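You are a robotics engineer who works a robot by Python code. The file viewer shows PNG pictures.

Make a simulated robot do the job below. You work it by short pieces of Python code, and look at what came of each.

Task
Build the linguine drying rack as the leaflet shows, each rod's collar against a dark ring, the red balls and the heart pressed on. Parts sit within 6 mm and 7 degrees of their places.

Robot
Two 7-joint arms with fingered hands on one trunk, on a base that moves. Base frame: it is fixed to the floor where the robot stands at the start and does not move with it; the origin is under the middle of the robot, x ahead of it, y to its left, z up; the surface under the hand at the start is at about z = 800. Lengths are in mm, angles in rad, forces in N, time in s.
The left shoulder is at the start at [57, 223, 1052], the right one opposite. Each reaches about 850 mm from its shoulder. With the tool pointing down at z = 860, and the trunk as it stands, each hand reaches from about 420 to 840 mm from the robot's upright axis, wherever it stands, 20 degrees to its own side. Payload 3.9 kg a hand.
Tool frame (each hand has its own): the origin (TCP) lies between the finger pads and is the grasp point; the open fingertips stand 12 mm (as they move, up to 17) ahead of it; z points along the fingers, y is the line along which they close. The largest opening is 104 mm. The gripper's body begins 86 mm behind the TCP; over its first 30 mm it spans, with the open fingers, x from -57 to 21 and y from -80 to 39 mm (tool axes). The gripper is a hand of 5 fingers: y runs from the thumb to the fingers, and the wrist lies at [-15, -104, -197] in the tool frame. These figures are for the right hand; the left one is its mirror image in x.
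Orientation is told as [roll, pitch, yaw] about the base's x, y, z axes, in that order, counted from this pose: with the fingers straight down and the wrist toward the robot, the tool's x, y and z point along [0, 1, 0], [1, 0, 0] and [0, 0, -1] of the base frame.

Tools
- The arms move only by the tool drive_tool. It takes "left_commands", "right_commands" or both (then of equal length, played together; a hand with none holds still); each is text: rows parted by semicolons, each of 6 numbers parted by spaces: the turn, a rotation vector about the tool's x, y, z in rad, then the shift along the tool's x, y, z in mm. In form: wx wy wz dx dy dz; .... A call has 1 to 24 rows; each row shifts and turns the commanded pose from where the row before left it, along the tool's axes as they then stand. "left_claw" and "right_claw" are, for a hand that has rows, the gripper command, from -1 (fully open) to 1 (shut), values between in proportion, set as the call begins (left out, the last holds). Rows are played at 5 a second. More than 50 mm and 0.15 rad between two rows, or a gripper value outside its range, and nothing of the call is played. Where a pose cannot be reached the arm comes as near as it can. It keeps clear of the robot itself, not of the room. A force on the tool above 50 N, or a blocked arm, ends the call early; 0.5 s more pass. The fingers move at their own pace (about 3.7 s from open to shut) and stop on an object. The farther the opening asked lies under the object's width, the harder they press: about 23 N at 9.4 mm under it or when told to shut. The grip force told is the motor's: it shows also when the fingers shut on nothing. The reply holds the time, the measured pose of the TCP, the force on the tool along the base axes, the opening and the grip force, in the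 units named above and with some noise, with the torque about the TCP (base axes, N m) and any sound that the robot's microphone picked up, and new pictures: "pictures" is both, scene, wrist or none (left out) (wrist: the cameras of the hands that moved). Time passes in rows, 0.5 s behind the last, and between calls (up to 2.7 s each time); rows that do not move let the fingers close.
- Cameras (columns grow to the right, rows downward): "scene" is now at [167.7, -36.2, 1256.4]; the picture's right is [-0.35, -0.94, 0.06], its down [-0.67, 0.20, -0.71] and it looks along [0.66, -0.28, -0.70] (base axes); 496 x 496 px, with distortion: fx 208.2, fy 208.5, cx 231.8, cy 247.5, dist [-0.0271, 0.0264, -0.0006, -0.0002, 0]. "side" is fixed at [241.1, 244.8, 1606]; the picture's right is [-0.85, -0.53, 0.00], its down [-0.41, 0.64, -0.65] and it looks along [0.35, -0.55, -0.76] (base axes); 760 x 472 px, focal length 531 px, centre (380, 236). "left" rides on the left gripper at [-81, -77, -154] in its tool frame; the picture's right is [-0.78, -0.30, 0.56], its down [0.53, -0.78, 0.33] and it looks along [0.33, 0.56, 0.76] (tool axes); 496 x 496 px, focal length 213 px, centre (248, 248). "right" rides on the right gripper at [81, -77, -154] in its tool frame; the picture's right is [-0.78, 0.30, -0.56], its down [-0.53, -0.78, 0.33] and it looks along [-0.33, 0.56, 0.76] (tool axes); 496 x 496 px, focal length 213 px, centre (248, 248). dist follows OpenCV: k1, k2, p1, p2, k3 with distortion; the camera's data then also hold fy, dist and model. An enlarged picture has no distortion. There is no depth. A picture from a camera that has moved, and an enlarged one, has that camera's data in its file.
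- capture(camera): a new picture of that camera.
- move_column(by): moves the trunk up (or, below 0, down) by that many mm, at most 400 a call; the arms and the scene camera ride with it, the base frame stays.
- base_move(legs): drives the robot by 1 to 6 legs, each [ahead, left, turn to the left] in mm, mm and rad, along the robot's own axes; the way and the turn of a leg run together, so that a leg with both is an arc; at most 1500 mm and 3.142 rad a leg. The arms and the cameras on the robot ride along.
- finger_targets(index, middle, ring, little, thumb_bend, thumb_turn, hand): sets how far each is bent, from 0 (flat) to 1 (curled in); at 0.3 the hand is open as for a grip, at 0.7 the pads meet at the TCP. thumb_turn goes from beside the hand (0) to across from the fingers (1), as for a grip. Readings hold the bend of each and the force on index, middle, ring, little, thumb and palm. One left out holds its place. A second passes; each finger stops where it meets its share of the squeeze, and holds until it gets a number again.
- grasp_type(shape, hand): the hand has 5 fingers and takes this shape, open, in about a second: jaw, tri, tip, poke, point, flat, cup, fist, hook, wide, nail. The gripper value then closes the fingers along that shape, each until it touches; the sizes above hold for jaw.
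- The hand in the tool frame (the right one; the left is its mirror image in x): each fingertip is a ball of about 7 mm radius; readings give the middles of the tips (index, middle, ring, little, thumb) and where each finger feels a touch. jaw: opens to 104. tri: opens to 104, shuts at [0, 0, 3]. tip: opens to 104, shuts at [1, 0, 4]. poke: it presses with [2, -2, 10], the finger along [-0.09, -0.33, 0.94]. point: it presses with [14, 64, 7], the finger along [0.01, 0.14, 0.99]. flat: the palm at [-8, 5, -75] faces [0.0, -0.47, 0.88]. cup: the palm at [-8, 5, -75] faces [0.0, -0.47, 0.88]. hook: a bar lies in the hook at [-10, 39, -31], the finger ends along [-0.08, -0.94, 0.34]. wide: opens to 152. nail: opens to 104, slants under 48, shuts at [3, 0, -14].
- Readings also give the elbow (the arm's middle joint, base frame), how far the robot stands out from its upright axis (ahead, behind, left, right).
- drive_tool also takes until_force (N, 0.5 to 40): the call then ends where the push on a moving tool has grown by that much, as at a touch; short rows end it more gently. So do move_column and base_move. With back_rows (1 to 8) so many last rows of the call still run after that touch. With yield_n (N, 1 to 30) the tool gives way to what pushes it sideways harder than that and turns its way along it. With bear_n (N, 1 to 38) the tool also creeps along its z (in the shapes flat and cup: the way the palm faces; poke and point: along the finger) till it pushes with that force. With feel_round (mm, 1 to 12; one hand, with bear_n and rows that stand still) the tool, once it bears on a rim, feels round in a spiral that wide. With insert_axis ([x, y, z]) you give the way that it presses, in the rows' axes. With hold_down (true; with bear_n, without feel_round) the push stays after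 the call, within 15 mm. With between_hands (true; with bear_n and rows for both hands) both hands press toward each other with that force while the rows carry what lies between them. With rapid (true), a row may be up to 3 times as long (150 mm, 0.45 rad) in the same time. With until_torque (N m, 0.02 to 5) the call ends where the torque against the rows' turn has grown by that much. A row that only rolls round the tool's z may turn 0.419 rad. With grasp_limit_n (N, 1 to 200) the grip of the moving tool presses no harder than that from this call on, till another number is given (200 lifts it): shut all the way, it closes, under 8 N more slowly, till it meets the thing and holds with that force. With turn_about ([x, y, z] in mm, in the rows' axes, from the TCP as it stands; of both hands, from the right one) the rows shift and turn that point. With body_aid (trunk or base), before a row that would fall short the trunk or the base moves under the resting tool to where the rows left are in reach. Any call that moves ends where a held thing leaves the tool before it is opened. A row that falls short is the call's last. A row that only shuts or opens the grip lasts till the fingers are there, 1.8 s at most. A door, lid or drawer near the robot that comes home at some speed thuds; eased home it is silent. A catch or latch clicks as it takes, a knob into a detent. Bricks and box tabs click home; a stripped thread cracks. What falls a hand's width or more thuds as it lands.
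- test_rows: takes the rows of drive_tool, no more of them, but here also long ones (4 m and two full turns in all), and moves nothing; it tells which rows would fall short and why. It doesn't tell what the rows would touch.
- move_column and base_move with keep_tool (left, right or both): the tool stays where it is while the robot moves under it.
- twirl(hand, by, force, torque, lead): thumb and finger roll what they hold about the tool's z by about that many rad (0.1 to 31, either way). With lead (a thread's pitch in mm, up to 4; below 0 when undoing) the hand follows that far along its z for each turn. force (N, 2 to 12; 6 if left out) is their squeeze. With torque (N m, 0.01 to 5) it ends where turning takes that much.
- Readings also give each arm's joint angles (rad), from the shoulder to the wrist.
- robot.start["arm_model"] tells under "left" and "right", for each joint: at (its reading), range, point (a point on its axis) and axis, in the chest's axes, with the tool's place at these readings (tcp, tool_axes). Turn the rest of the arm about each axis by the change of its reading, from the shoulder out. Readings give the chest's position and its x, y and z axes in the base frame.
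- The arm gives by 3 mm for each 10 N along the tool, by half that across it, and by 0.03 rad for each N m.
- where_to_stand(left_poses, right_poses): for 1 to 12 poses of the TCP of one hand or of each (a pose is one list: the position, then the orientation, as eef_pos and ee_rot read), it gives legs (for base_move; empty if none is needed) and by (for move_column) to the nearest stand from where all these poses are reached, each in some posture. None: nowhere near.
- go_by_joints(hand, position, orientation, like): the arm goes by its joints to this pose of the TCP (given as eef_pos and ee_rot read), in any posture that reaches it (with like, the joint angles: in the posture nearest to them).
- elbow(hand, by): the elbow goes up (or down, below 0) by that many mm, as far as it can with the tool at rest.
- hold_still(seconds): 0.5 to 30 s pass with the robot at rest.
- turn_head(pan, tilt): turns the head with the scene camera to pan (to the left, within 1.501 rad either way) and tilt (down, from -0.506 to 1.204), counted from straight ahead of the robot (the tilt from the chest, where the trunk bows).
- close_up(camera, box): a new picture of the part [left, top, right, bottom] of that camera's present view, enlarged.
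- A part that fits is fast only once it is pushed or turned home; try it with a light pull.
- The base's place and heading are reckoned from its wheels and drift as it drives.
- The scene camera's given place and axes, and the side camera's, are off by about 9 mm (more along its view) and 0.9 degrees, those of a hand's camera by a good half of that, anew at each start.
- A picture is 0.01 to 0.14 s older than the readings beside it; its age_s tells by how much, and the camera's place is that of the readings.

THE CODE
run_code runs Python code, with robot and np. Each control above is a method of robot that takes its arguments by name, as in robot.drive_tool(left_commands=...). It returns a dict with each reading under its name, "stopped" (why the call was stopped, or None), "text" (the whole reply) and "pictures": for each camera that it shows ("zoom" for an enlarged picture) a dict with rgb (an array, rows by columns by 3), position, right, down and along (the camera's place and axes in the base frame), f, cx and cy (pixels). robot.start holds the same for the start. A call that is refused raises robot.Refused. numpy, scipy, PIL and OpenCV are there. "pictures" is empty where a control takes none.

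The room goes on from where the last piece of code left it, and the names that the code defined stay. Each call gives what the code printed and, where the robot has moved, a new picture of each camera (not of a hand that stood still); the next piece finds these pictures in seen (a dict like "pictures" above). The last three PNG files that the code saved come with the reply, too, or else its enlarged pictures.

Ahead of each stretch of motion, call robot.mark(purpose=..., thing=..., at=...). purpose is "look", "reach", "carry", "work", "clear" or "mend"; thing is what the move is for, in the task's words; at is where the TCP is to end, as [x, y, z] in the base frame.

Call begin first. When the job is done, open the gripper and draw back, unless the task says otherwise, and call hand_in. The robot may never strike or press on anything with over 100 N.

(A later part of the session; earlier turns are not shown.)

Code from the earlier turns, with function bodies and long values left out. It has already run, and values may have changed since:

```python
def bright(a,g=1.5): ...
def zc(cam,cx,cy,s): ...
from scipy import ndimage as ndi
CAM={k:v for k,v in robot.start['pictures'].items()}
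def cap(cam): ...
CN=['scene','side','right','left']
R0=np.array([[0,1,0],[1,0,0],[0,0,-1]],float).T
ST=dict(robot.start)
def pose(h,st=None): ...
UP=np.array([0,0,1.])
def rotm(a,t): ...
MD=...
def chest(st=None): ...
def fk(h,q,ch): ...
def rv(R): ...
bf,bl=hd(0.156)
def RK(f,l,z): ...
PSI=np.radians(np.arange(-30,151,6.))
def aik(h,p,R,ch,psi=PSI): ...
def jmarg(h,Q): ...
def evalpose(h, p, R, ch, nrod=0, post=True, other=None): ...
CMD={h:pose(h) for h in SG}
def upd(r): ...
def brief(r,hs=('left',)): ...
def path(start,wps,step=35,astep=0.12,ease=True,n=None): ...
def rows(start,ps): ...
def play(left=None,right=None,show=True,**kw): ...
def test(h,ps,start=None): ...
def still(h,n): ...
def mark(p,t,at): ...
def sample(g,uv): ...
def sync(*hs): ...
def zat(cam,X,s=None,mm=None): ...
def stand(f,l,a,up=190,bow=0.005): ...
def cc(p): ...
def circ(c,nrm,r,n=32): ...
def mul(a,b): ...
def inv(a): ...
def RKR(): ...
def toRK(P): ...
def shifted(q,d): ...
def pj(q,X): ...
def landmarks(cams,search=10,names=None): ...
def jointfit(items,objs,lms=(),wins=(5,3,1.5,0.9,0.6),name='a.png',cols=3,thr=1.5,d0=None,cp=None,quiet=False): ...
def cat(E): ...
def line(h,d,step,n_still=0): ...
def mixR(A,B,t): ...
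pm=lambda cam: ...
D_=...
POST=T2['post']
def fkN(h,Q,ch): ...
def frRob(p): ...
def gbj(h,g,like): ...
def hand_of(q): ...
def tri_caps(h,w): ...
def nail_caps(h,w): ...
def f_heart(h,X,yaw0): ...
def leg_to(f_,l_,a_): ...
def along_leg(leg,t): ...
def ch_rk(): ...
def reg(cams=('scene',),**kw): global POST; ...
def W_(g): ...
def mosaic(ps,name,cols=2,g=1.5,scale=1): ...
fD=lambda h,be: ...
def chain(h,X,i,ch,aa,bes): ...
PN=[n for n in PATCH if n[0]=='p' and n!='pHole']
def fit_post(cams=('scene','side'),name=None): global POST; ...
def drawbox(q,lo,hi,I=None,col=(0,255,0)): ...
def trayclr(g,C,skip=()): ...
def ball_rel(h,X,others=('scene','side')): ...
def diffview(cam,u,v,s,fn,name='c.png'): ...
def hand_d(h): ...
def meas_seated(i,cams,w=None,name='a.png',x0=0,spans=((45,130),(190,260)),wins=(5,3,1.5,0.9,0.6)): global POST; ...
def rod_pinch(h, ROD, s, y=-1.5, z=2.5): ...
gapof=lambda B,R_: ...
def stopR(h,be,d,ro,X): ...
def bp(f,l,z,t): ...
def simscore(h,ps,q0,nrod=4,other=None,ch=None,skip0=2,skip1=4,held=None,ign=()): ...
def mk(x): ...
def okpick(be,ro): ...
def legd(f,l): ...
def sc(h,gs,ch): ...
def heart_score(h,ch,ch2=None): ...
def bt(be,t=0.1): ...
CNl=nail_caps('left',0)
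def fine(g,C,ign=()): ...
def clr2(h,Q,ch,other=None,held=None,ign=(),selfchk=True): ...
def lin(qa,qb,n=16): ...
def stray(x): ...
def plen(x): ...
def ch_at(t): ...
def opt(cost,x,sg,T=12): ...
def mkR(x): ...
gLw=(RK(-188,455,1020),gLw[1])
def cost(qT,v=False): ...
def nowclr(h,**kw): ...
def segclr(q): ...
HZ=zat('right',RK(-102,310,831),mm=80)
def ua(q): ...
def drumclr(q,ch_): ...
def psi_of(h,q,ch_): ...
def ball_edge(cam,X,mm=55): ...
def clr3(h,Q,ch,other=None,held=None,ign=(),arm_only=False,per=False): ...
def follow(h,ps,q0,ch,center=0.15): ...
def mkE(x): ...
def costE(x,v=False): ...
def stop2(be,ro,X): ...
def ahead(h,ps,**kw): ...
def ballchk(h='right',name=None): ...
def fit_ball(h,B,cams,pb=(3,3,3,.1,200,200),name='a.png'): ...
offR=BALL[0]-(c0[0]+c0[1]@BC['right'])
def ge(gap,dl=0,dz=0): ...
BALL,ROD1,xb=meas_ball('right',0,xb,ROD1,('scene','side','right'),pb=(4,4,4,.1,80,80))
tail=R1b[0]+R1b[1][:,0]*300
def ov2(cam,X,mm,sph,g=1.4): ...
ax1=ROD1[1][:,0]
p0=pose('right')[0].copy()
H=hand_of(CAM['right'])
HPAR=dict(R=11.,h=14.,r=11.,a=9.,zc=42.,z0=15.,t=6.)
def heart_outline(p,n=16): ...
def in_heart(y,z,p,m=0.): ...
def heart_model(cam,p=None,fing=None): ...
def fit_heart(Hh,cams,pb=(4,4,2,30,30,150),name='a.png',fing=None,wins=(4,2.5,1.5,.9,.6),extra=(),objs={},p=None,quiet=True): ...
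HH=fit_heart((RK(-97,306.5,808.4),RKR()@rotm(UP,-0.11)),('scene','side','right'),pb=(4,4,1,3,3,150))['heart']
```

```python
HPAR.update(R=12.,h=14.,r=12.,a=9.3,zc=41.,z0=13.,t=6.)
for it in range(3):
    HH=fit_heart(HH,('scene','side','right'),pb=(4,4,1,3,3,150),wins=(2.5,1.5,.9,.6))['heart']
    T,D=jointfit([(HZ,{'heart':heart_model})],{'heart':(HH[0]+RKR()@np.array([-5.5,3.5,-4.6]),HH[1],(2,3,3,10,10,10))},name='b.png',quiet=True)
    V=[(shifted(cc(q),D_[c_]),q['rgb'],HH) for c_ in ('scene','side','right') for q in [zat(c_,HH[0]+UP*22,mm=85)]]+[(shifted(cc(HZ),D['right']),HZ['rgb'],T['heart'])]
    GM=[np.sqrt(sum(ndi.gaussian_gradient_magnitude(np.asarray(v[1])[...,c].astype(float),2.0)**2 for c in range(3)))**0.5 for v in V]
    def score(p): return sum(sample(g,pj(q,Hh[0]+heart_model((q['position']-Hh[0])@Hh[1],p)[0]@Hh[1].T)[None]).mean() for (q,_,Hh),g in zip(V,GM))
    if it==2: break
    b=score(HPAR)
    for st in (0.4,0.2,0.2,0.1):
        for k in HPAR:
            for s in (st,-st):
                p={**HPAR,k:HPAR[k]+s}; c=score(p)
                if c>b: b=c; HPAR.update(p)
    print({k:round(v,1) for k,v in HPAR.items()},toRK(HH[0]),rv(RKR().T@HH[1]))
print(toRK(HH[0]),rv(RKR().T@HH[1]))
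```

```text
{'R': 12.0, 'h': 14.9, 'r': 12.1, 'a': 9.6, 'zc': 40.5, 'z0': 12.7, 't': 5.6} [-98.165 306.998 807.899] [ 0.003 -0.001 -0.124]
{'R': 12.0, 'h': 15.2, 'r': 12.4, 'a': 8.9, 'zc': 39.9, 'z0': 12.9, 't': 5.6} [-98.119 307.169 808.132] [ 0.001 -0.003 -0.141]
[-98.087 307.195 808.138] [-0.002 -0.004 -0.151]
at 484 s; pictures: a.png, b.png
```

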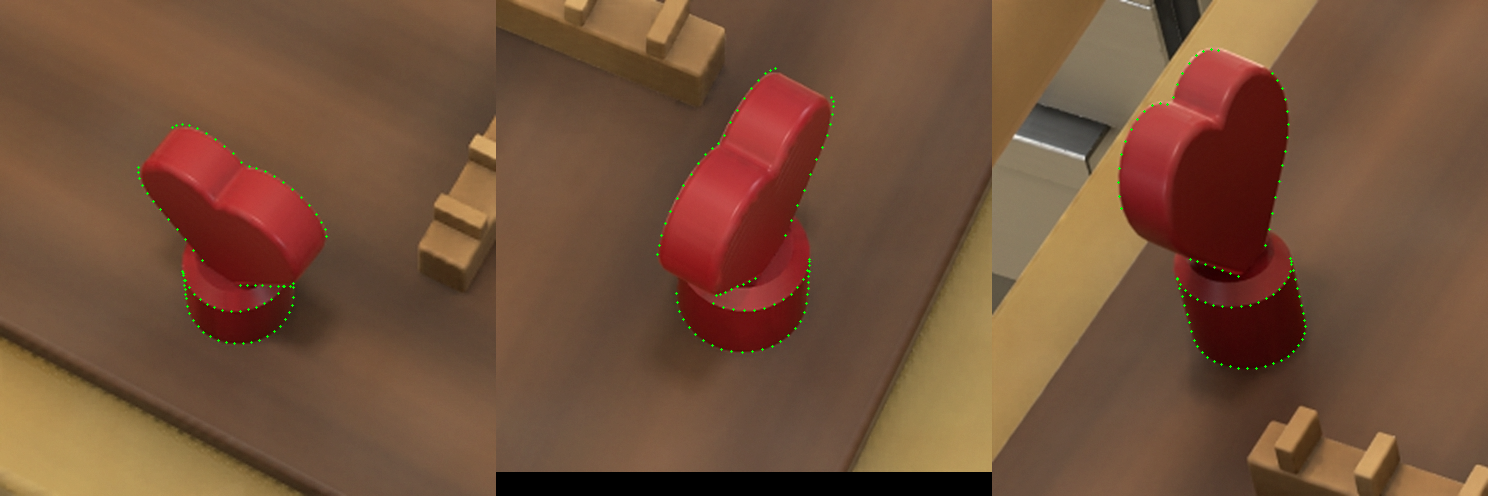

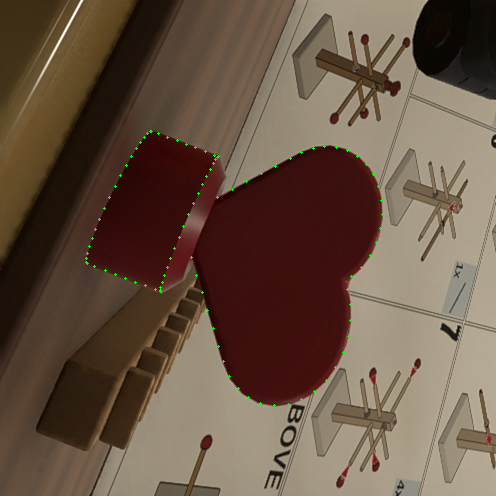

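```python
chr_=ch_rk(); B0=toRK(np.r_[ST['robot x, y, heading'][:2],0]); hd=ST['robot x, y, heading'][2]-np.arctan2(bf[1],bf[0]); print(B0,hd)
HG=np.array([-98.1,307.2,844.]); HP=np.array([0,0,1136.])
def bestp(h,gs,c):
    ev=[evalpose(h,*g,c,4) for g in gs]
    if any(e[1] is None for e in ev): return 'none'
    s=np.min([np.where(e[1][...,1]>-0.03,e[0],-5) for e in ev],0); k=np.unravel_index(s.argmax(),s.shape); return '%.2f b%d psi %d %s'%(s.max(),k[0],np.degrees(PSI[k[1]]),ev[0][1][k].round(1))
for da,df in ((0,0),(-0.2,0),(-0.35,0)):
    c=stand(B0[0]+df,B0[1],hd+da)
    for ti in (0,-20,-35,-50,-65):
        print('L',da,ti,'| pick',bestp('left',f_heart('left',HG,-0.145)(np.radians(ti)),c),'| place',bestp('left',f_heart('left',HP,0)(np.radians(ti))+f_heart('left',HP+UP*28,0)(np.radians(ti)),c))
for y0 in (0,np.pi):
    for ti in (-50,-35,-20,0,20,35,50):
        print('R',round(y0),ti,'| pick',bestp('right',f_heart('right',HG,y0-0.145)(np.radians(ti)),chr_),'| place',bestp('right',f_heart('right',HP,y0)(np.radians(ti))+f_heart('right',HP+UP*28,y0)(np.radians(ti)),chr_))
```

```text
[-455.813   95.322    0.   ] 0.7664606147472561
L 0 0 | pick 1.75 b0 psi 36 [ 0.6  0.1 -1.   1.6  0.5 -1.2  0.2] | place -5.00 b0 psi -29 [ 0.3 -1.3 -0.7  1.1 -0.7 -1.5  0.1]
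L 0 -20 | pick 1.65 b0 psi 29 [ 0.5  0.1 -0.8  1.5  0.8 -1.2 -0. ] | place -5.00 b0 psi -29 [ 0.3 -1.2 -0.6  1.2 -0.4 -1.6  0.2]
L 0 -35 | pick 1.57 b0 psi 29 [ 0.6  0.1 -0.7  1.3  1.1 -1.2 -0.1] | place -5.00 b0 psi -29 [ 0.4 -1.1 -0.6  1.3 -0.1 -1.6  0.3]
L 0 -50 | pick 1.03 b0 psi 18 [ 0.5  0.  -0.5  1.1  1.3 -1.3 -0.3] | place -5.00 b0 psi -29 [ 0.3 -1.  -0.5  1.4  0.2 -1.5  0.3]
L 0 -65 | pick 0.43 b0 psi 18 [ 0.6 -0.  -0.5  0.8  1.5 -1.4 -0.4] | place -5.00 b0 psi -29 [ 0.3 -0.9 -0.5  1.4  0.4 -1.4  0.4]
L -0.2 0 | pick 1.75 b0 psi 29 [ 0.4  0.2 -0.8  1.8  0.4 -1.3  0.2] | place -5.00 b0 psi -29 [ 0.5 -1.2 -0.5  1.2 -0.8 -1.6  0.1]
L -0.2 -20 | pick 1.65 b0 psi 24 [ 0.4  0.2 -0.6  1.7  0.7 -1.2  0. ] | place -5.00 b0 psi -29 [ 0.5 -1.1 -0.5  1.4 -0.4 -1.6  0.2]
L -0.2 -35 | pick 1.57 b0 psi 24 [ 0.4  0.2 -0.5  1.5  1.  -1.2 -0.1] | place -5.00 b0 psi -29 [ 0.4 -1.  -0.4  1.5 -0.2 -1.6  0.3]
L -0.2 -50 | pick 1.03 b0 psi 12 [ 0.4  0.1 -0.3  1.3  1.2 -1.4 -0.2] | place -5.00 b0 psi -29 [ 0.4 -0.9 -0.4  1.5  0.1 -1.5  0.4]
L -0.2 -65 | pick 0.43 b0 psi 0 [ 0.4 -0.  -0.1  1.1  1.2 -1.5 -0.3] | place -5.00 b0 psi -29 [ 0.4 -0.8 -0.4  1.6  0.4 -1.4  0.4]
L -0.35 0 | pick 1.75 b0 psi 24 [ 0.3  0.3 -0.6  1.9  0.3 -1.3  0.1] | place -5.00 b0 psi -29 [ 0.6 -1.1 -0.4  1.3 -0.8 -1.7  0.1]
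L -0.35 -20 | pick 1.65 b0 psi 18 [ 0.2  0.2 -0.3  1.8  0.7 -1.3 -0. ] | place -5.00 b0 psi -29 [ 0.5 -1.  -0.4  1.5 -0.5 -1.7  0.2]
L -0.35 -35 | pick 1.57 b0 psi 18 [ 0.2  0.2 -0.3  1.7  1.  -1.3 -0.1] | place -5.00 b0 psi -29 [ 0.5 -0.9 -0.3  1.6 -0.2 -1.7  0.3]
L -0.35 -50 | pick 1.03 b0 psi 6 [ 0.2  0.1 -0.   1.5  1.1 -1.4 -0.2] | place 2.27 b0 psi 90 [ 1.6  0.1 -1.6  1.7  1.  -0.7  1.8]
L -0.35 -65 | pick 0.43 b0 psi 0 [ 0.3  0.   0.1  1.3  1.2 -1.5 -0.3] | place 1.70 b0 psi 48 [ 1.   0.  -1.1  1.7  0.9 -0.8  1.4]
R 0 -50 | pick -5.00 b0 psi -29 [ 0.6 -0.6  0.   0.8 -1.4 -2.   0.8] | place -0.02 b0 psi 126 [ 2.5  0.8 -2.5  2.4  1.5 -2.   1.7]
R 0 -35 | pick 0.44 b0 psi 102 [ 1.3 -0.  -2.   1.2  1.2 -1.9  2. ] | place 0.09 b0 psi 114 [ 2.6  1.  -2.5  2.4  1.5 -2.   1.7]
R 0 -20 | pick 1.65 b0 psi 114 [ 1.5  0.1 -2.2  1.5  1.3 -1.7  2.3] | place -0.01 b0 psi 102 [ 2.8  1.2 -2.6  2.5  1.4 -1.9  1.7]
R 0 0 | pick 1.75 b1 psi 114 [ 1.5  0.2 -2.2  1.8 -2.1  1.5 -0.5] | place -0.38 b0 psi 72 [-0.4  1.5  0.9  2.6  1.3 -2.   1.5]
R 0 20 | pick 1.43 b1 psi 114 [ 1.5  0.3 -2.3  2.  -2.5  1.5 -0.1] | place -0.56 b0 psi 36 [-0.1  0.9  0.9  2.6  1.2 -2.1  1.3]
R 0 35 | pick 0.84 b0 psi 12 [-0.   0.2 -0.7  2.  -0.5 -1.4  1.8] | place -0.52 b0 psi 18 [-0.   0.7  1.1  2.6  1.2 -2.   1.1]
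R 0 50 | pick 1.03 b0 psi 18 [-0.1  0.3 -0.7  2.  -0.7 -1.1  2.2] | place -0.35 b0 psi 6 [ 0.   0.4  1.2  2.6  1.2 -2.   1. ]
R 3 -50 | pick -0.75 b0 psi 0 [ 0.1  0.   0.1  1.7  1.  -1.7 -2.4] | place 1.15 b0 psi 66 [-0.7  1.2  1.   1.9  2.5 -1.8 -2.3]
R 3 -35 | pick -0.41 b0 psi 0 [ 0.2  0.   0.   1.7  0.9 -1.8 -2.2] | place 0.96 b0 psi 72 [-0.8  1.4  1.1  1.9  2.4 -1.8 -2.2]
R 3 -20 | pick 0.17 b0 psi 0 [ 0.3 -0.  -0.   1.6  0.8 -2.  -2. ] | place 0.38 b0 psi 72 [-0.2  1.5  0.5  1.9  2.3 -1.9 -1.9]
R 3 0 | pick 0.79 b1 psi 132 [ 1.6  0.3 -2.4  1.3 -0.4  0.9  1.2] | place 0.34 b0 psi 90 [ 2.5  1.4 -2.3  1.8  2.4 -1.9 -1.8]
R 3 20 | pick 1.02 b0 psi 126 [ 1.5  0.2 -2.3  1.   2.6 -1.3 -1.7] | place 0.19 b0 psi 108 [ 2.5  1.1 -2.5  1.8  2.4 -1.9 -1.7]
R 3 35 | pick 0.30 b0 psi 66 [ 1.1 -0.  -1.2  0.4  1.6 -1.9 -1.6] | place -0.18 b0 psi 119 [ 2.4  0.9 -2.6  1.7  2.5 -1.9 -1.7]
R 3 50 | pick none | place -0.42 b0 psi 126 [ 2.2  0.8 -2.6  1.7  2.5 -2.  -1.6]
at 484 s; pictures: none, as the robot has not moved
```

```python
for f_,l_,a in ((-456,95,0.05),(-490,80,0.0),(-490,80,0.12),(-520,70,0.05)):
    c=stand(f_,l_,a)
    for ti in (-10,-25,-40):
        print(f_,l_,a,ti,'| pick',bestp('left',f_heart('left',HG,-0.145)(np.radians(ti)),c),'| place',bestp('left',f_heart('left',HP,0)(np.radians(ti))+f_heart('left',HP+UP*28,0)(np.radians(ti)),c))
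c=stand(-490,80,0.05)
for psi in (40,55,70,85,100):
    print(psi,[aik('left',*f_heart('left',X,y0)(np.radians(-30))[0],c,np.radians([psi]))[0][0,0].round(2) for X,y0 in ((HG,-0.145),(HP,0))])
```

```text
-456 95 0.05 -10 | pick 1.72 b0 psi 18 [-0.1  0.2 -0.   2.1  0.4 -1.3  0. ] | place 2.55 b0 psi 102 [ 1.8  0.1 -1.6  1.7  1.2 -1.4  1.7]
-456 95 0.05 -25 | pick 1.62 b0 psi 18 [-0.1  0.2  0.1  2.   0.7 -1.3 -0. ] | place 2.69 b0 psi 78 [ 1.5  0.2 -1.3  1.8  0.9 -1.4  1.6]
-456 95 0.05 -40 | pick 1.40 b0 psi 12 [-0.1  0.1  0.3  1.9  1.  -1.4 -0.1] | place 2.50 b0 psi 48 [ 1.1  0.2 -0.9  1.9  0.7 -1.4  1.5]
-490 80 0.0 -10 | pick 1.72 b0 psi 18 [-0.1  0.3  0.1  2.   0.5 -1.3  0. ] | place 2.85 b0 psi 96 [ 1.8  0.2 -1.6  1.6  1.1 -1.4  1.6]
-490 80 0.0 -25 | pick 1.62 b0 psi 12 [-0.   0.2  0.3  1.9  0.7 -1.4 -0.1] | place 2.69 b0 psi 72 [ 1.4  0.3 -1.2  1.8  0.9 -1.4  1.5]
-490 80 0.0 -40 | pick 1.40 b0 psi 12 [-0.   0.2  0.3  1.8  1.  -1.4 -0.2] | place 2.50 b0 psi 42 [ 1.   0.2 -0.8  1.9  0.7 -1.5  1.3]
-490 80 0.12 -10 | pick 1.72 b0 psi 18 [ 0.1  0.3 -0.1  2.   0.5 -1.3  0. ] | place 2.28 b0 psi 102 [ 1.8  0.1 -1.6  1.5  1.2 -1.3  1.5]
-490 80 0.12 -25 | pick 1.62 b0 psi 12 [ 0.1  0.2  0.1  1.8  0.7 -1.4 -0.1] | place 2.69 b0 psi 72 [ 1.4  0.2 -1.2  1.7  0.9 -1.4  1.5]
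-490 80 0.12 -40 | pick 1.40 b0 psi 6 [ 0.1  0.1  0.3  1.7  0.9 -1.5 -0.2] | place 2.50 b0 psi 48 [ 1.1  0.1 -0.9  1.7  0.7 -1.3  1.4]
-520 70 0.05 -10 | pick 1.72 b0 psi 18 [ 0.1  0.3 -0.   1.9  0.5 -1.3 -0. ] | place 2.69 b0 psi 96 [ 1.8  0.1 -1.6  1.5  1.2 -1.3  1.4]
-520 70 0.05 -25 | pick 1.62 b0 psi 12 [ 0.1  0.2  0.2  1.8  0.7 -1.4 -0.1] | place 2.69 b0 psi 66 [ 1.4  0.2 -1.1  1.6  0.9 -1.4  1.4]
-520 70 0.05 -40 | pick 1.40 b0 psi 6 [ 0.1  0.1  0.3  1.6  0.9 -1.5 -0.2] | place 2.50 b0 psi 42 [ 1.1  0.2 -0.8  1.7  0.7 -1.4  1.2]
40 [array([-0.01,  0.55, -0.09,  1.85,  1.01, -1.07,  0.13]), array([ 1.07,  0.06, -0.79,  1.75,  0.6 , -1.61,  1.22])]
55 [array([ 0.04,  0.75, -0.28,  1.85,  1.08, -0.89,  0.26]), array([ 1.22,  0.18, -0.98,  1.75,  0.75, -1.48,  1.38])]
70 [array([ 0.16,  0.93, -0.54,  1.85,  1.13, -0.69,  0.4 ]), array([ 1.39,  0.27, -1.2 ,  1.75,  0.89, -1.33,  1.53])]
85 [array([ 0.41,  1.08, -0.92,  1.85,  1.15, -0.5 ,  0.56]), array([ 1.59,  0.32, -1.43,  1.75,  1.01, -1.16,  1.66])]
100 [array([ 0.84,  1.16, -1.48,  1.85,  1.06, -0.3 ,  0.81]), array([ 1.79,  0.32, -1.67,  1.75,  1.11, -0.98,  1.77])]
at 484 s; pictures: none, as the robot has not moved
```

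```python
SN=(-495,85,0.05); leg=leg_to(*SN); ch0=chest(); CHS=[ch_at(t) for t in (0.2,0.4,0.6,0.8,1)]; chN=CHS[-1]; print(leg,[round(legd(*toRK(frRob(along_leg(leg,t)[0]))[:2])) for t in np.linspace(0,1,6)])
c0=CMD['right']; cl0=CMD['left']; qR=np.array(ST['right_joint angles']); qL=np.array(ST['left_joint angles'])
dR=lambda f,l,z,a=0:(c0[0]+RKR()@np.array([f,l,z]),rotm(UP,a)@c0[1])
pr=[c0]*4+path(c0,[dR(24,0,10),dR(33,-70,25,0.05),dR(10,-210,55,0.0)],step=22); print(len(pr))
print([fine((toRK(p+offR),RKR().T@R),nail_caps('right',36))[:2] for p,R in pr[3:]])
Qr,e=follow('right',pr,qR,ch0); print(Qr[-1].round(2),e,clr3('right',Qr,ch0,arm_only=True),[clr3('right',Qr[-1:],c) for c in CHS],toRK(fk('right',Qr[-1],chN)[0]))
pl=path(cl0,[(cl0[0]+RKR()@np.array([-18,8,-2]),cl0[1]),(RK(-200,90,985),mixR(cl0[1],gLw[1],0.12)),(RK(-250,290,1000),mixR(cl0[1],gLw[1],0.55))],n=len(pr))
Ql,e=follow('left',pl,qL,ch0); print(Ql[-1].round(2),e,clr3('left',Ql,ch0,per=True)); print([fine((toRK(p),RKR().T@R),CNl)[0] for p,R in pl])
print(max(np.linalg.norm(a[0]-b[0]) for a,b in zip(pl[:-1],pl[1:])),max(np.linalg.norm(rv(a[1]@b[1].T)) for a,b in zip(pl[:-1],pl[1:])))
TI=np.radians(-25); gG=W_(f_heart('left',HG,-0.145)(TI)[0]); gA=(gG[0]+UP*150+RKR()@np.array([-20,20,0]),gG[1]); gA0=mul(mul(ch0,inv(chN)),gA); print(toRK(gA0[0]))
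for psi in (20,40,60,80,100,120):
    q=aik('left',gA[0],gA[1],chN,np.radians([psi]))[0][0,0]; print(psi,q.round(2),clr3('left',lin(Ql[-1],q),ch0),stray(fkN('left',lin(Ql[-1],q),ch0)[0]),min(clr3('left',q[None],c) for c in CHS))
```

```text
[-40.934   6.215  -0.716] [340, 345, 351, 358, 365, 373]
17
[[(-6, 'rod1', 24), (12, 'rod3', 75)], [(3, 'rod1', 24), (21, 'rod3', 75)], [(18, 'rod1', 14), (37, 'rod3', 75)], [(14, 'rod1', 14), (39, 'rod3', 75)], [(19, 'rod1', 12), (32, 'rod3', 7)], [(25, 'rod1', 9), (28, 'rod3', 6)], [(30, 'rod3', 4), (37, 'r3tail', 4)], [(41, 'rod3', 4), (46, 'r3tail', 4)], [(49, 'wall', 80), (57, 'rod3', 4)], [(53, 'wall', 80), (75, 'rod3', 4)], [(58, 'wall', 80), (94, 'rod3', 4)], [(62, 'wall', 80), (114, 'rod3', 4)], [(65, 'wall', 80), (128, 'rod3', 4)], [(66, 'wall', 80), (134, 'rod3', 4)]]
[ 0.96  1.57 -1.11  0.89  2.16 -1.79 -1.23] 0.0008548633532853406 (np.float64(70.8673028720807), 'rod4') [(np.float64(128.90314808951265), 'rod2'), (np.float64(169.42420254517768), 'rod2'), (np.float64(227.23126026836383), 'self'), (np.float64(227.23126026836383), 'self'), (np.float64(227.23126026836388), 'self')] [-239.904 -540.845 1024.01 ]
[ 1.28  0.83 -2.18  1.98 -2.46 -0.54 -0.23] 0.0006518593921692015 [(0, 'rod1', 15), (13, 'rod1', 15), (29, 'rod1', 15), (32, 'self', 23), (43, 'self', 23), (54, 'self', 23), (63, 'self', 19), (73, 'self', 19), (85, 'self', 19), (98, 'self', 19), (111, 'self', 19), (124, 'self', 19), (131, 'heart', 20), (135, 'heart', 20), (140, 'heart', 20), (143, 'heart', 20), (145, 'heart', 20)]
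[(11, 'rod1', 14), (31, 'rod1', 14), (48, 'rod1', 13), (66, 'rod1', 12), (84, 'heart', 81), (94, 'heart', 81), (105, 'heart', 81), (117, 'heart', 81), (125, 'tray', 4), (128, 'tray', 4), (131, 'heart', 4), (130, 'heart', 4), (132, 'heart', 4), (137, 'heart', 4), (142, 'heart', 4), (146, 'heart', 4), (148, 'heart', 4)]
22.324597565294205 0.07655009639072718
[-330.637  525.491  994.   ]
20 [ 0.2   0.39  0.19  2.17  0.92 -1.71  0.25] (np.float64(110.74821853379456), 'self') (np.float64(270.385311239111), np.float64(2.5331303658466595)) (np.float64(110.74821853379439), 'self')
40 [ 0.16  0.69  0.03  2.17  1.06 -1.44  0.43] (np.float64(145.09866911339276), 'heart') (np.float64(226.80256906586737), np.float64(13.708820335090877)) (np.float64(113.05294940784371), 'heart')
60 [ 0.2   0.98 -0.19  2.17  1.17 -1.16  0.57] (np.float64(145.09866911339276), 'heart') (np.float64(188.2544433434021), np.float64(25.86316153431619)) (np.float64(113.08355253807005), 'heart')
80 [ 0.46  1.26 -0.61  2.17  1.24 -0.86  0.71] (np.float64(145.09866911339276), 'heart') (np.float64(155.14913525617138), np.float64(33.947989011326285)) (np.float64(113.08699240069473), 'heart')
100 [ 1.63  1.36 -1.93  2.17  1.26 -0.56  0.86] (np.float64(142.81927984044358), 'heart') (np.float64(131.88663338545166), np.float64(32.65253829058349)) (np.float64(113.02651975718925), 'heart')
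120 [ 2.31  1.14 -2.77  2.17  1.13 -0.26  1.16] (np.float64(138.44307967172503), 'heart') (np.float64(113.06448551624737), np.float64(41.47783813126466)) (np.float64(113.03919512865183), 'heart')
at 484 s; pictures: none, as the robot has not moved
```

```python
pr=[c0]*4+path(c0,[dR(27,0,11),dR(36,-70,28,0.05),dR(10,-210,55,0.0)],step=22)
pl=path(cl0,[(cl0[0]+RKR()@np.array([-18,8,-2]),cl0[1]),(RK(-200,90,985),mixR(cl0[1],gLw[1],0.12)),(RK(-260,320,1000),mixR(cl0[1],gLw[1],0.55))],n=len(pr))
tx=robot.test_rows(left_commands=rows(cl0,pl),right_commands=rows(c0,pr))['text']; print(tx[:200])
if 'every row is in reach' in tx:
    mark('clear','red ball',pr[-1][0])
    r=play(left=pl,right=pr,right_claw=0.28)
```

```text
every row is in reach
left fingertips at the last pose, as now bent (base frame): [[309.0, -162.0, 992.0], [276.0, -143.0, 974.0], [261.0, -149.0, 966.0], [250.0, -153.0, 959.0], [299.0, -163.0, 999.0
t 488.7 stopped: None {"left joints allow a turn about the tool's z of": [2.967, -2.269], "right joints allow a turn about the tool's z of": [2.443, -0.175], 'stops so far': 1}
  left pos [ 312.2 -175.6 1000.2] rpy [-2.367  0.894 -0.033] err [ 1.  -0.4  0.2] [ 0.007  0.002 -0.001] F [0.3, -0.4, 0.0] T [0.03, 0.04, 0.0] w 0.0 gf 2.8 ff [0.1, 0.0, 0.0, 0.0, 0.0, 0.0]
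    q [1.271, 0.902, -2.14, 1.943, -2.63, -0.583, -0.065] elbow [-94.1, 27.4, 1174.8] chest [136.4, -451.7, 1249.6]
  right pos [ 797.7 -634.3 1025.6] rpy [0.479 0.229 1.704] err [2.3 1.  1.6] [-0.002  0.002 -0.002] F [0.2, 0.1, 0.6] T [-0.03, 0.01, 0.01] w 37.4 gf 0.0 ff [0.0, 0.0, 0.0, 0.0, 0.0, 0.0]
    q [0.944, 1.567, -1.08, 0.881, 2.147, -1.805, -1.229] elbow [611.3, -730.8, 1244.2] chest [136.4, -451.7, 1249.6]
at 489 s; pictures: scene, right, left, side
```

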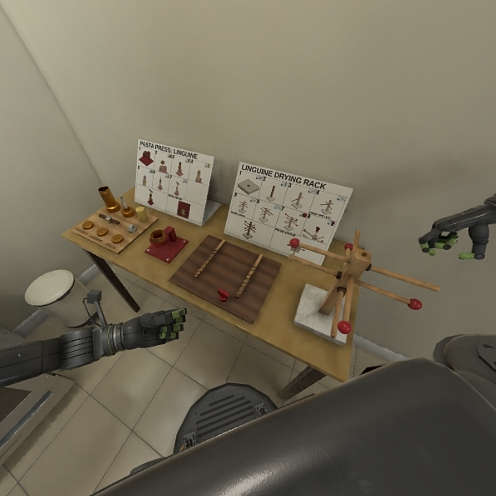

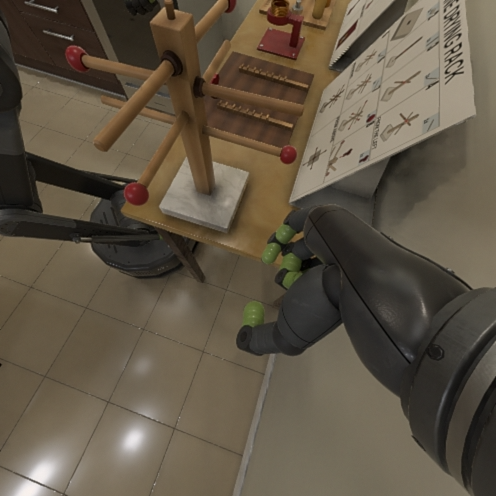

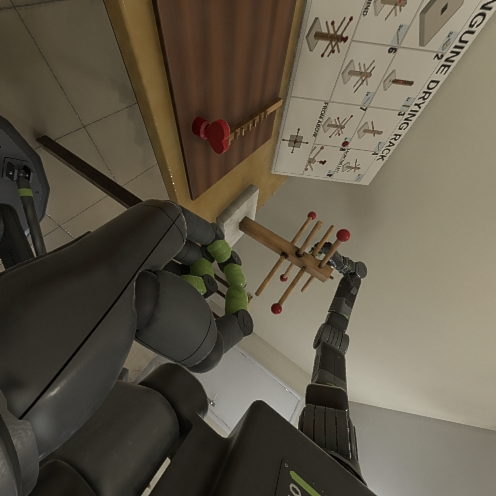

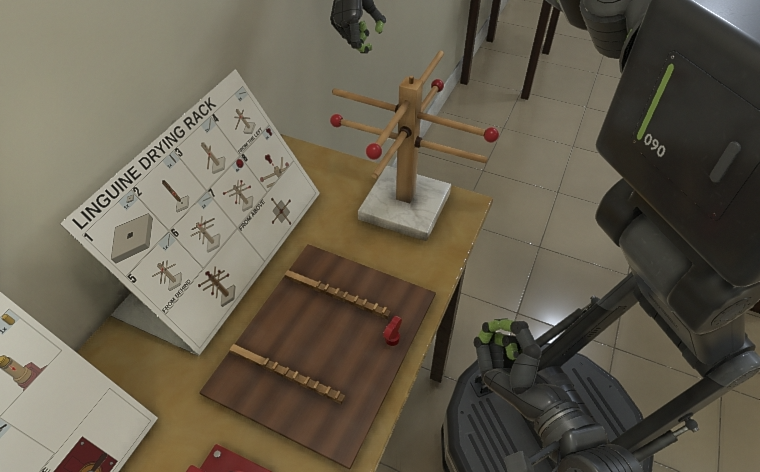

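```python
ch0=chest(); leg=leg_to(*SN); CHS=[ch_at(t) for t in (0.2,0.4,0.6,0.8,1)]; chN=CHS[-1]; qL=np.array(ST['left_joint angles']); print(MD['left']['rng'].round(2).tolist())
gA0=mul(mul(ch0,inv(chN)),gA); gPl=W_(f_heart('left',HP+UP*28,0)(TI)[0])
for br in (0,1):
  for psi in (20,50,70,85,100,120):
    q=aik('left',gA[0],gA[1],chN,np.radians([psi]))[0][br,0]; x_=fkN('left',lin(qL,q),ch0)[0]
    ps=path(gA,[gG])+path(gG,[(gG[0]+UP*80,gG[1]),(RK(-90,250,1100),mixR(gG[1],gPl[1],0.5)),(RK(-40,90,1185),gPl[1]),gPl]); Q,e=follow('left',ps,q,chN)
    print(br,psi,q.round(2),clr3('left',lin(qL,q),ch0),np.round(stray(x_)),round(plen(x_)),'| then m%.2f e%.2f w%.2f q2 %.2f'%(jmarg('left',Q).min(),e,np.abs(Q[:,5]).min(),Q[:,1].min()),Q[-1].round(1),clr3('left',Q,chN,arm_only=True))
```

```text
[[-1.15, 2.97], [-0.4, 2.57], [-2.57, 2.57], [0.03, 2.51], [-2.86, 2.86], [-2.01, 2.01], [-3.0, 3.0]]
0 20 [ 0.2   0.39  0.19  2.17  0.92 -1.71  0.25] (np.float64(110.70057819918719), 'self') [275.   3.] 787 | then m0.10 e0.00 w1.26 q2 0.05 [ 1.2  0.1 -0.9  1.7  0.7 -1.6  1.3] (np.float64(99.31064782005228), 'self')
0 50 [ 0.17  0.84 -0.07  2.17  1.12 -1.3   0.5 ] (np.float64(154.74378279097587), 'heart') [212.  20.] 689 | then m0.24 e0.00 w0.99 q2 0.11 [ 1.3  0.1 -1.   1.7  0.8 -1.6  1.3] (np.float64(114.26509100710842), 'self')
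0 70 [ 0.28  1.13 -0.35  2.17  1.2  -1.01  0.64] (np.float64(154.74378279097587), 'heart') [176.  28.] 632 | then m0.29 e0.00 w0.78 q2 0.14 [ 1.4  0.1 -1.   1.7  0.8 -1.5  1.4] (np.float64(119.15068642717651), 'self')
0 85 [ 0.64  1.32 -0.83  2.17  1.24 -0.78  0.75] (np.float64(154.74378279097587), 'heart') [153.  31.] 586 | then m0.29 e0.00 w0.57 q2 0.18 [ 1.4  0.2 -1.1  1.7  0.9 -1.4  1.4] (np.float64(125.21831147524728), 'self')
0 100 [ 1.63  1.36 -1.93  2.17  1.26 -0.56  0.87] (np.float64(154.74378279097587), 'heart') [137.  29.] 543 | then m0.29 e0.00 w0.32 q2 0.25 [ 1.8  0.3 -1.5  1.7  1.2 -1.2  1.6] (np.float64(130.9773344197007), 'self')
0 120 [ 2.31  1.14 -2.77  2.17  1.12 -0.26  1.17] (np.float64(154.74378279097587), 'heart') [118.  36.] 466 | then m0.04 e0.00 w0.28 q2 0.25 [ 1.9  0.3 -1.6  1.7  1.2 -1.1  1.7] (np.float64(128.303121598421), 'self')
1 20 [ 0.2   0.39  0.19  2.17 -2.23  1.71 -2.89] (np.float64(110.70057819918719), 'self') [179.   0.] 516 | then m0.04 e0.00 w1.08 q2 0.16 [ 1.4  0.2 -1.1  1.7 -2.3  1.5 -1.7] (np.float64(118.58359419018115), 'self')
1 50 [ 0.17  0.84 -0.07  2.17 -2.03  1.3  -2.64] (np.float64(123.61504967147366), 'heart') [123.   0.] 377 | then m0.23 e0.00 w0.89 q2 0.17 [ 1.4  0.2 -1.1  1.7 -2.2  1.5 -1.7] (np.float64(123.75186600280588), 'self')
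1 70 [ 0.28  1.13 -0.35  2.17 -1.94  1.01 -2.5 ] (np.float64(136.82477907198793), 'heart') [94.  1.] 315 | then m0.29 e0.00 w0.73 q2 0.18 [ 1.5  0.2 -1.2  1.7 -2.2  1.4 -1.7] (np.float64(125.5975018688124), 'self')
1 85 [ 0.64  1.32 -0.83  2.17 -1.9   0.78 -2.39] (np.float64(146.70230401319844), 'heart') [74.  3.] 281 | then m0.29 e0.00 w0.56 q2 0.21 [ 1.5  0.2 -1.2  1.7 -2.2  1.4 -1.7] (np.float64(128.70863128642424), 'self')
1 100 [ 1.63  1.36 -1.93  2.17 -1.89  0.56 -2.27] (np.float64(154.74378279097587), 'heart') [55.  3.] 254 | then m0.29 e0.00 w0.32 q2 0.25 [ 1.8  0.3 -1.5  1.7 -2.   1.1 -1.5] (np.float64(130.52138860940025), 'self')
1 120 [ 2.31  1.14 -2.77  2.17 -2.02  0.26 -1.97] (np.float64(154.74378279097587), 'heart') [33.  6.] 234 | then m0.04 e0.00 w0.29 q2 0.25 [ 1.8  0.3 -1.6  1.7 -1.9  1.1 -1.5] (np.float64(128.6283294294321), 'self')
at 489 s; pictures: none, as the robot has not moved
```

```python
q=aik('left',gA[0],gA[1],chN,np.radians([88]))[0][1,0]
mark('reach','heart',gG[0])
r=gbj('left',gA0,q)
if not r['stopped']:
    r=upd(robot.grasp_type(shape='tri',hand='left')); print(ST['left_fingertips'])
    ch0=chest(); leg=leg_to(*SN); CHS=[ch_at(t) for t in (0.2,0.4,0.6,0.8,1)]
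    cl_=[min(clr3(h,np.array(ST[h+'_joint angles'])[None],c) for c in CHS) for h in ('left','right')]; print(cl_)
    if min(c[0] for c in cl_)>90:
        r=upd(robot.base_move(legs=[[float(v) for v in leg]])); sync('left','right'); brief(r,('left','right'))
        for c_ in CN: cap(c_)
```

```text
t 491.9 stopped: None {'stops so far': 1}
  left pos [209.3  16.7 995. ] rpy [-0.433  0.002  0.723] err [-0.5 -0.3  1. ] [ 0.001  0.004 -0.003] F [-0.3, -0.3, -0.1] T [-0.04, -0.03, -0.01] w 0.0 gf 2.9 ff [0.1, 0.0, 0.0, 0.0, 0.1, 0.0]
    q [0.768, 1.339, -0.974, 2.178, -1.902, 0.752, -2.363] elbow [-232.0, -39.8, 1191.6] chest [135.7, -451.0, 1249.7]
[[-7.8, 58.8, 2.3], [9.5, 56.3, 4.4], [25.2, -7.0, -58.1], [35.7, -8.8, -62.7], [-0.5, -57.7, 2.4]]
[(np.float64(114.65752335348203), 'heart'), (np.float64(131.07827802329592), 'rod2')]
t 495.5 stopped: None {'stops so far': 1}
  left pos [ 447.2 -147.   993.5] rpy [-0.434  0.003  0.011] err [0. 0. 0.] [0. 0. 0.] F [0.4, 0.4, 0.0] T [0.0, -0.01, -0.01] w 98.4 gf 0.0 ff [0.0, 0.0, 0.0, 0.0, 0.1, 0.1]
    q [0.768, 1.339, -0.976, 2.178, -1.904, 0.75, -2.361] elbow [80.4, 97.9, 1193.0] chest [83.9, -450.9, 1249.3]
  right pos [  464.9 -1022.9  1025.4] rpy [0.478 0.23  0.991] err [0. 0. 0.] [0. 0. 0.] F [0.9, -0.4, -0.3] T [0.02, -0.03, -0.02] w 37.4 gf 0.0 ff [0.0, 0.1, 0.0, 0.0, 0.0, 0.1]
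    q [0.942, 1.566, -1.082, 0.88, 2.149, -1.803, -1.232] elbow [258.3, -974.9, 1245.9] chest [83.9, -450.9, 1249.3]
at 495 s; pictures: scene, right, left, side
```

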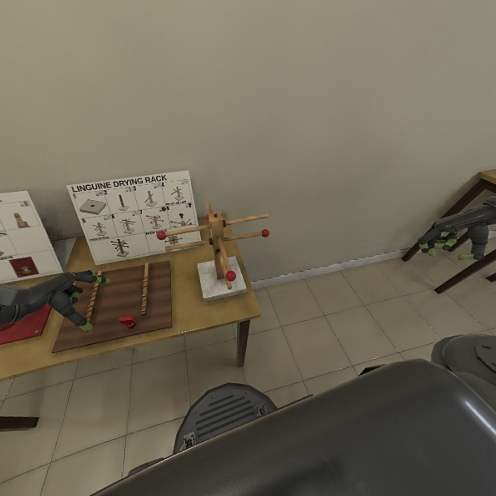

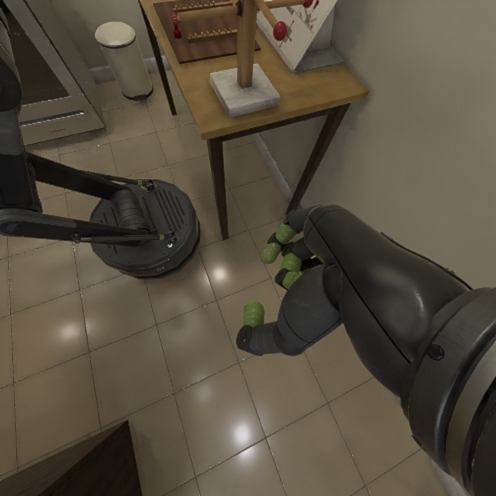

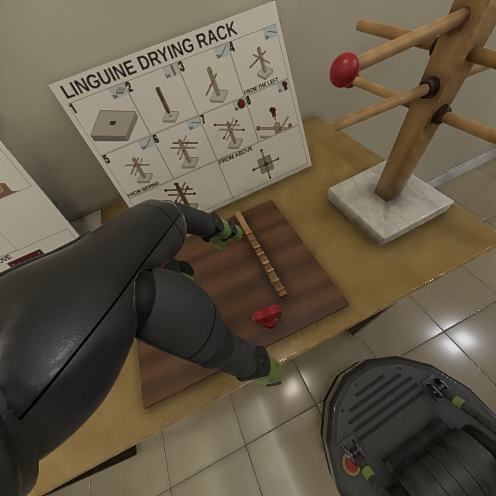

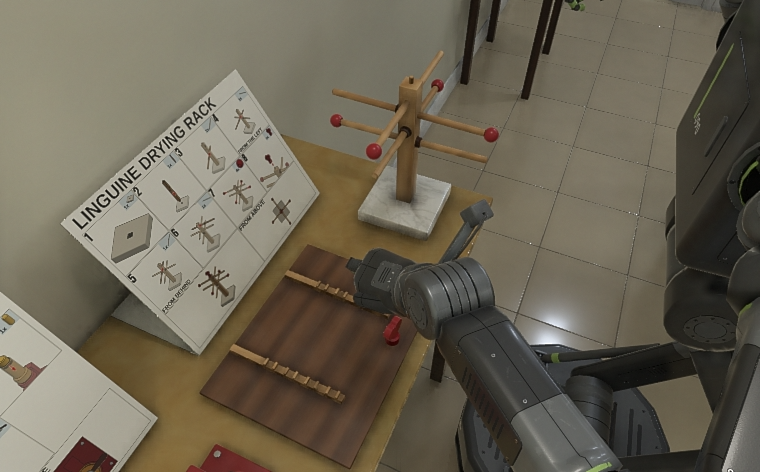

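```python
HHr=(toRK(HH[0]),RKR().T@HH[1])
reg(names=PN,search=35)
for c_ in CN: cap(c_)
D_['scene']=np.zeros(6); fit_post()
HH=W_(HHr); D_['left']=np.zeros(6)
ex=[(zat('left',RK(0,0,950),mm=300),{'post':pm})]
T=fit_heart(HH,('scene','side','left'),pb=(2,2,1,3,3,50),wins=(7,4,2.5,1.5,.9,.6),extra=ex,objs={'post':POST+((.5,.5,.3,1,1,2),)}); HH=T['heart']; print(toRK(HH[0]),rv(RKR().T@HH[1]),D_['left'].round(1))
Hd=hand_d('left'); print('true minus commanded',(Hd[0]-CMD['left'][0])@RKR(),rv(Hd[1]@CMD['left'][1].T))
mosaic([bright(zc('left',270,122,62)['rgb'],1.4),bright(zc('left',266,163,62)['rgb'],1.4),bright(zc('left',228,132,62)['rgb'],1.4)],'b.png',cols=3,g=1)
```

```text
shift [-6.257  2.728  3.876] [('scene', 'pA', 0.1), ('scene', 'pB', 0.1), ('scene', 'pC', 0.1), ('scene', 'pD', 0.3), ('scene', 'pE', 0.0), ('scene', 'pF', 0.1), ('scene', 'pG', 0.2), ('scene', 'pH', 0.3)]
post [ 0.13  0.24  0.06  0.38 -0.37  0.55] sd [0.38 0.43 0.36 1.2  1.   3.42]
{'scene': [0.5, 0.8, -0.4, 0.8, -0.3, 0.2], 'side': [-0.5, 1.7, -0.1, 1.5, 0.5, 1.1]}
post [ -0.287  -0.128 829.553]
[-98.071 307.599 808.523] [-0.003 -0.004 -0.152] [ 2.2  1.3  0.9  3.7 -0.4 -1.6]
true minus commanded [-0.501 -1.289 -0.39 ] [-0.002 -0.005  0.001]
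at 495 s; pictures: a.png, b.png
```

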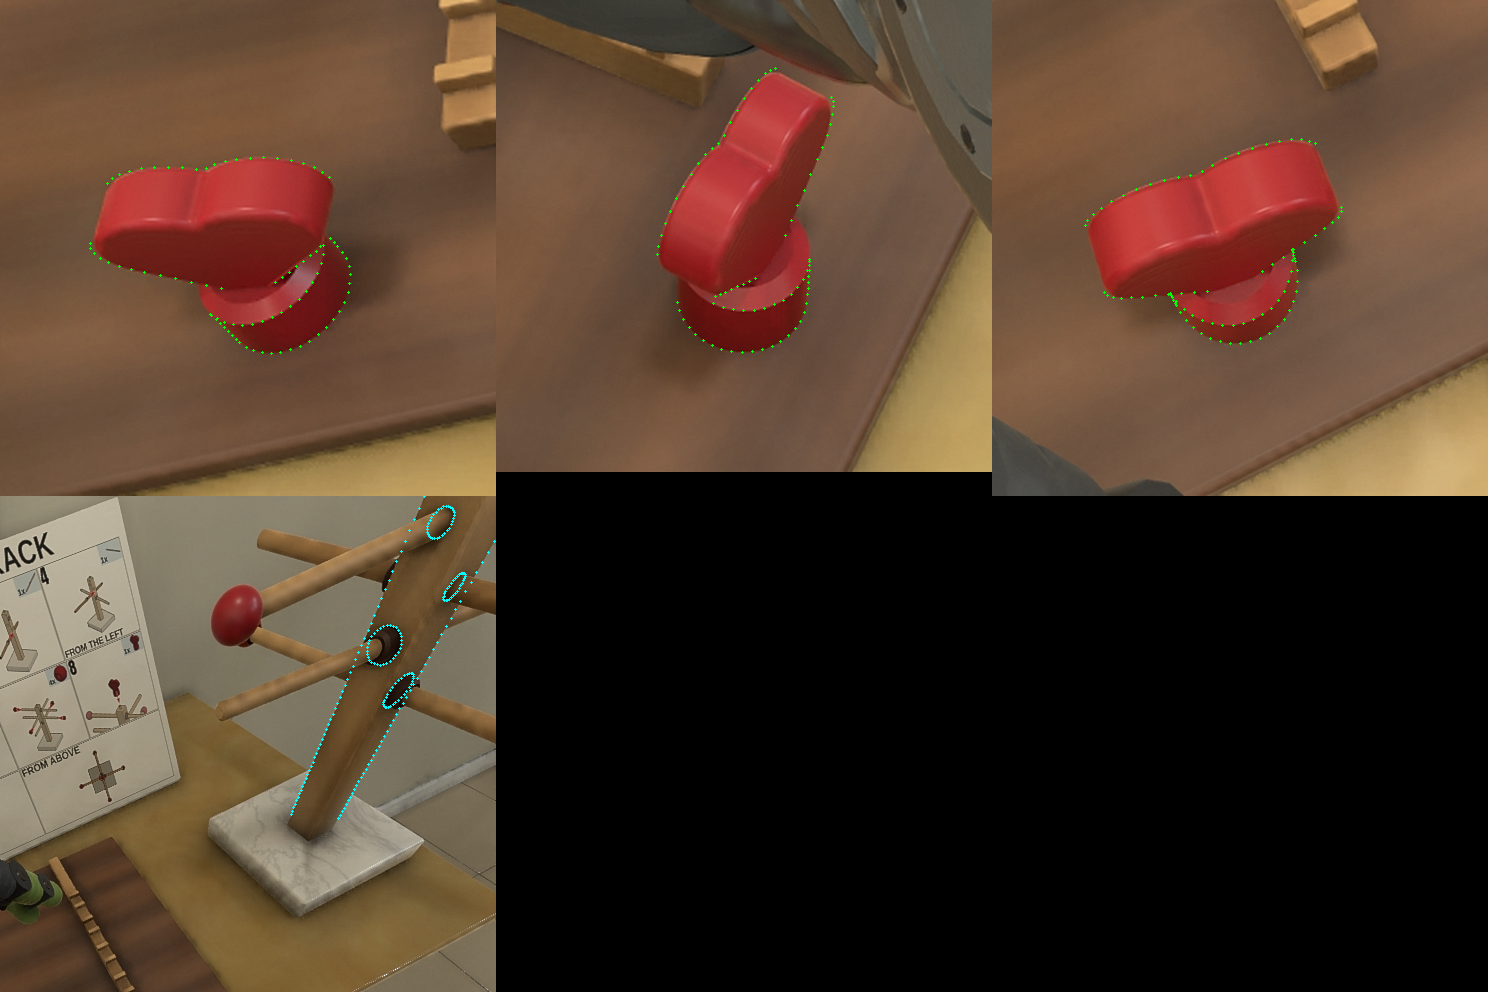

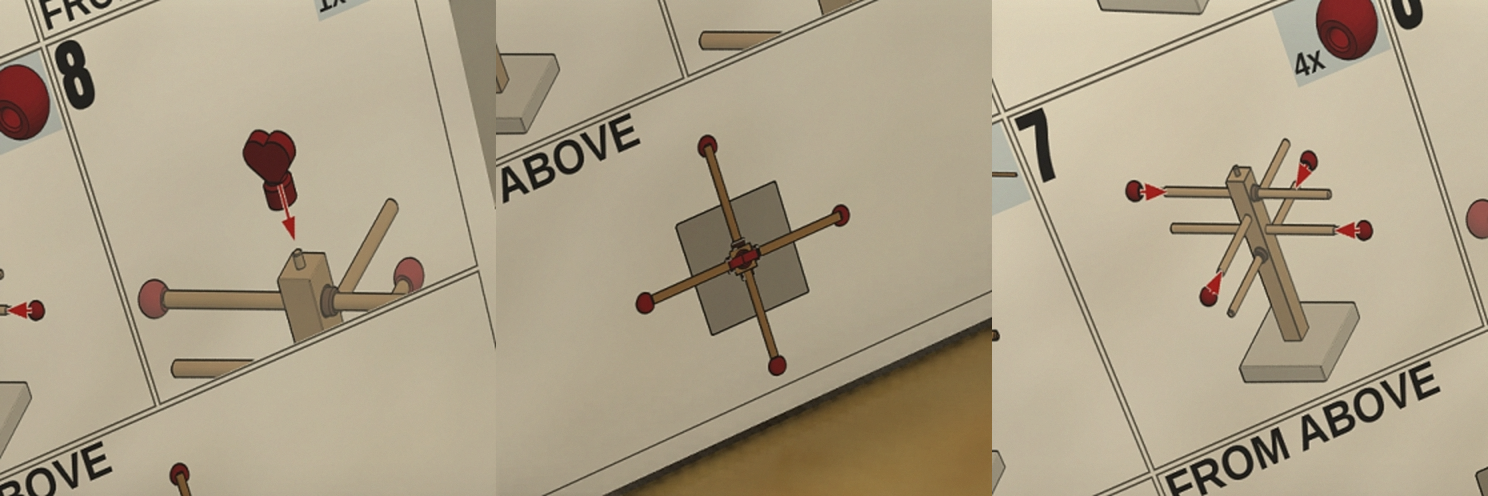

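```python
GP_=np.array([0.7,-0.5,4.]); Rh=R0@rotm([0,1,0],TI); XH=(np.array([0,0,35.])-Rh@GP_,Rh)   # tool pose in the heart's frame
HHu=(HH[0],RKR()@rotm(UP,rv(RKR().T@HH[1])[2])); gG=mul(HHu,XH); offL=Hd[0]-CMD['left'][0]
gH=(gG[0]-offL+UP*36,gG[1]); pl=path(CMD['left'],[gH],n=12)
print([trayclr((toRK(p),RKR().T@R),tri_caps('left',30))[0] for p,R in pl[-4:]],trayclr((toRK(gG[0]),RKR().T@gG[1]),tri_caps('left',30),skip=('heart',)))
Q,e=follow('left',pl,ST['left_joint angles'],chest()); print(clr3('left',Q,chest(),ign=('heart','tray','table')))
if test('left',pl):
    r=play(left=pl,left_claw=0.42,grasp_limit_n=10)
    for c_ in CN: cap(c_)
    def hfing(Hh,h='left'):
        Hb=mul(inv(Hh),hand_d(h)); tips=np.array(ST[h+'_fingertips'])
        return [(Hb[0]+Hb[1]@(tips[k]+[0,sg*a*.6,-a*.8]),r_) for k,sg in ((0,1),(1,1),(4,-1)) for a,r_ in ((0,9.5),(9,10),(18,11),(28,12))]
    T=fit_heart(HH,('scene','left'),pb=(.5,.5,.3,2,2,20),fing=hfing(HH),extra=[(zat('left',RK(0,0,900),mm=250),{'post':pm})],objs={'post':POST+((.5,.5,.3,1,1,2),)}); HH=T['heart']
    Hd=hand_d('left'); print('true minus commanded',(Hd[0]-CMD['left'][0])@RKR(),rv(Hd[1]@CMD['left'][1].T),ST['left_fingertips'])
```

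```text
[(29, 'heart'), (19, 'heart'), (14, 'heart'), (12, 'heart')] [(22, 'cr2'), (25, 'tray'), (33, 'table'), (64, 'cr1')]
(np.float64(167.7131514578838), 'rod2')
every row is in reach
t 498.2 stopped: None {"left joints allow a turn about the tool's z of": [0.175, -5.76], 'stops so far': 1}
  left pos [ 466.7 -159.4  883.9] rpy [-0.435 -0.001  0.011] err [ 0.2 -1.5  0.1] [ 0.001 -0.001  0.005] F [-0.9, 0.6, 0.0] T [-0.03, 0.0, 0.01] w 30.4 gf 0.1 ff [0.0, 0.0, 0.1, 0.1, 0.1, 0.0]
    q [0.609, 1.152, -1.068, 1.977, -2.147, 0.592, -2.358] elbow [103.4, 81.7, 1131.5] chest [83.5, -451.0, 1249.3]
true minus commanded [-1.765 -2.228  0.881] [-0.003 -0.004  0.007] [[-8.9, 21.5, 3.8], [9.2, 21.6, 3.9], [25.3, -6.6, -55.1], [36.0, -8.3, -61.8], [0.0, -23.5, 2.5]]
at 498 s; pictures: scene, left, side, a.png
```

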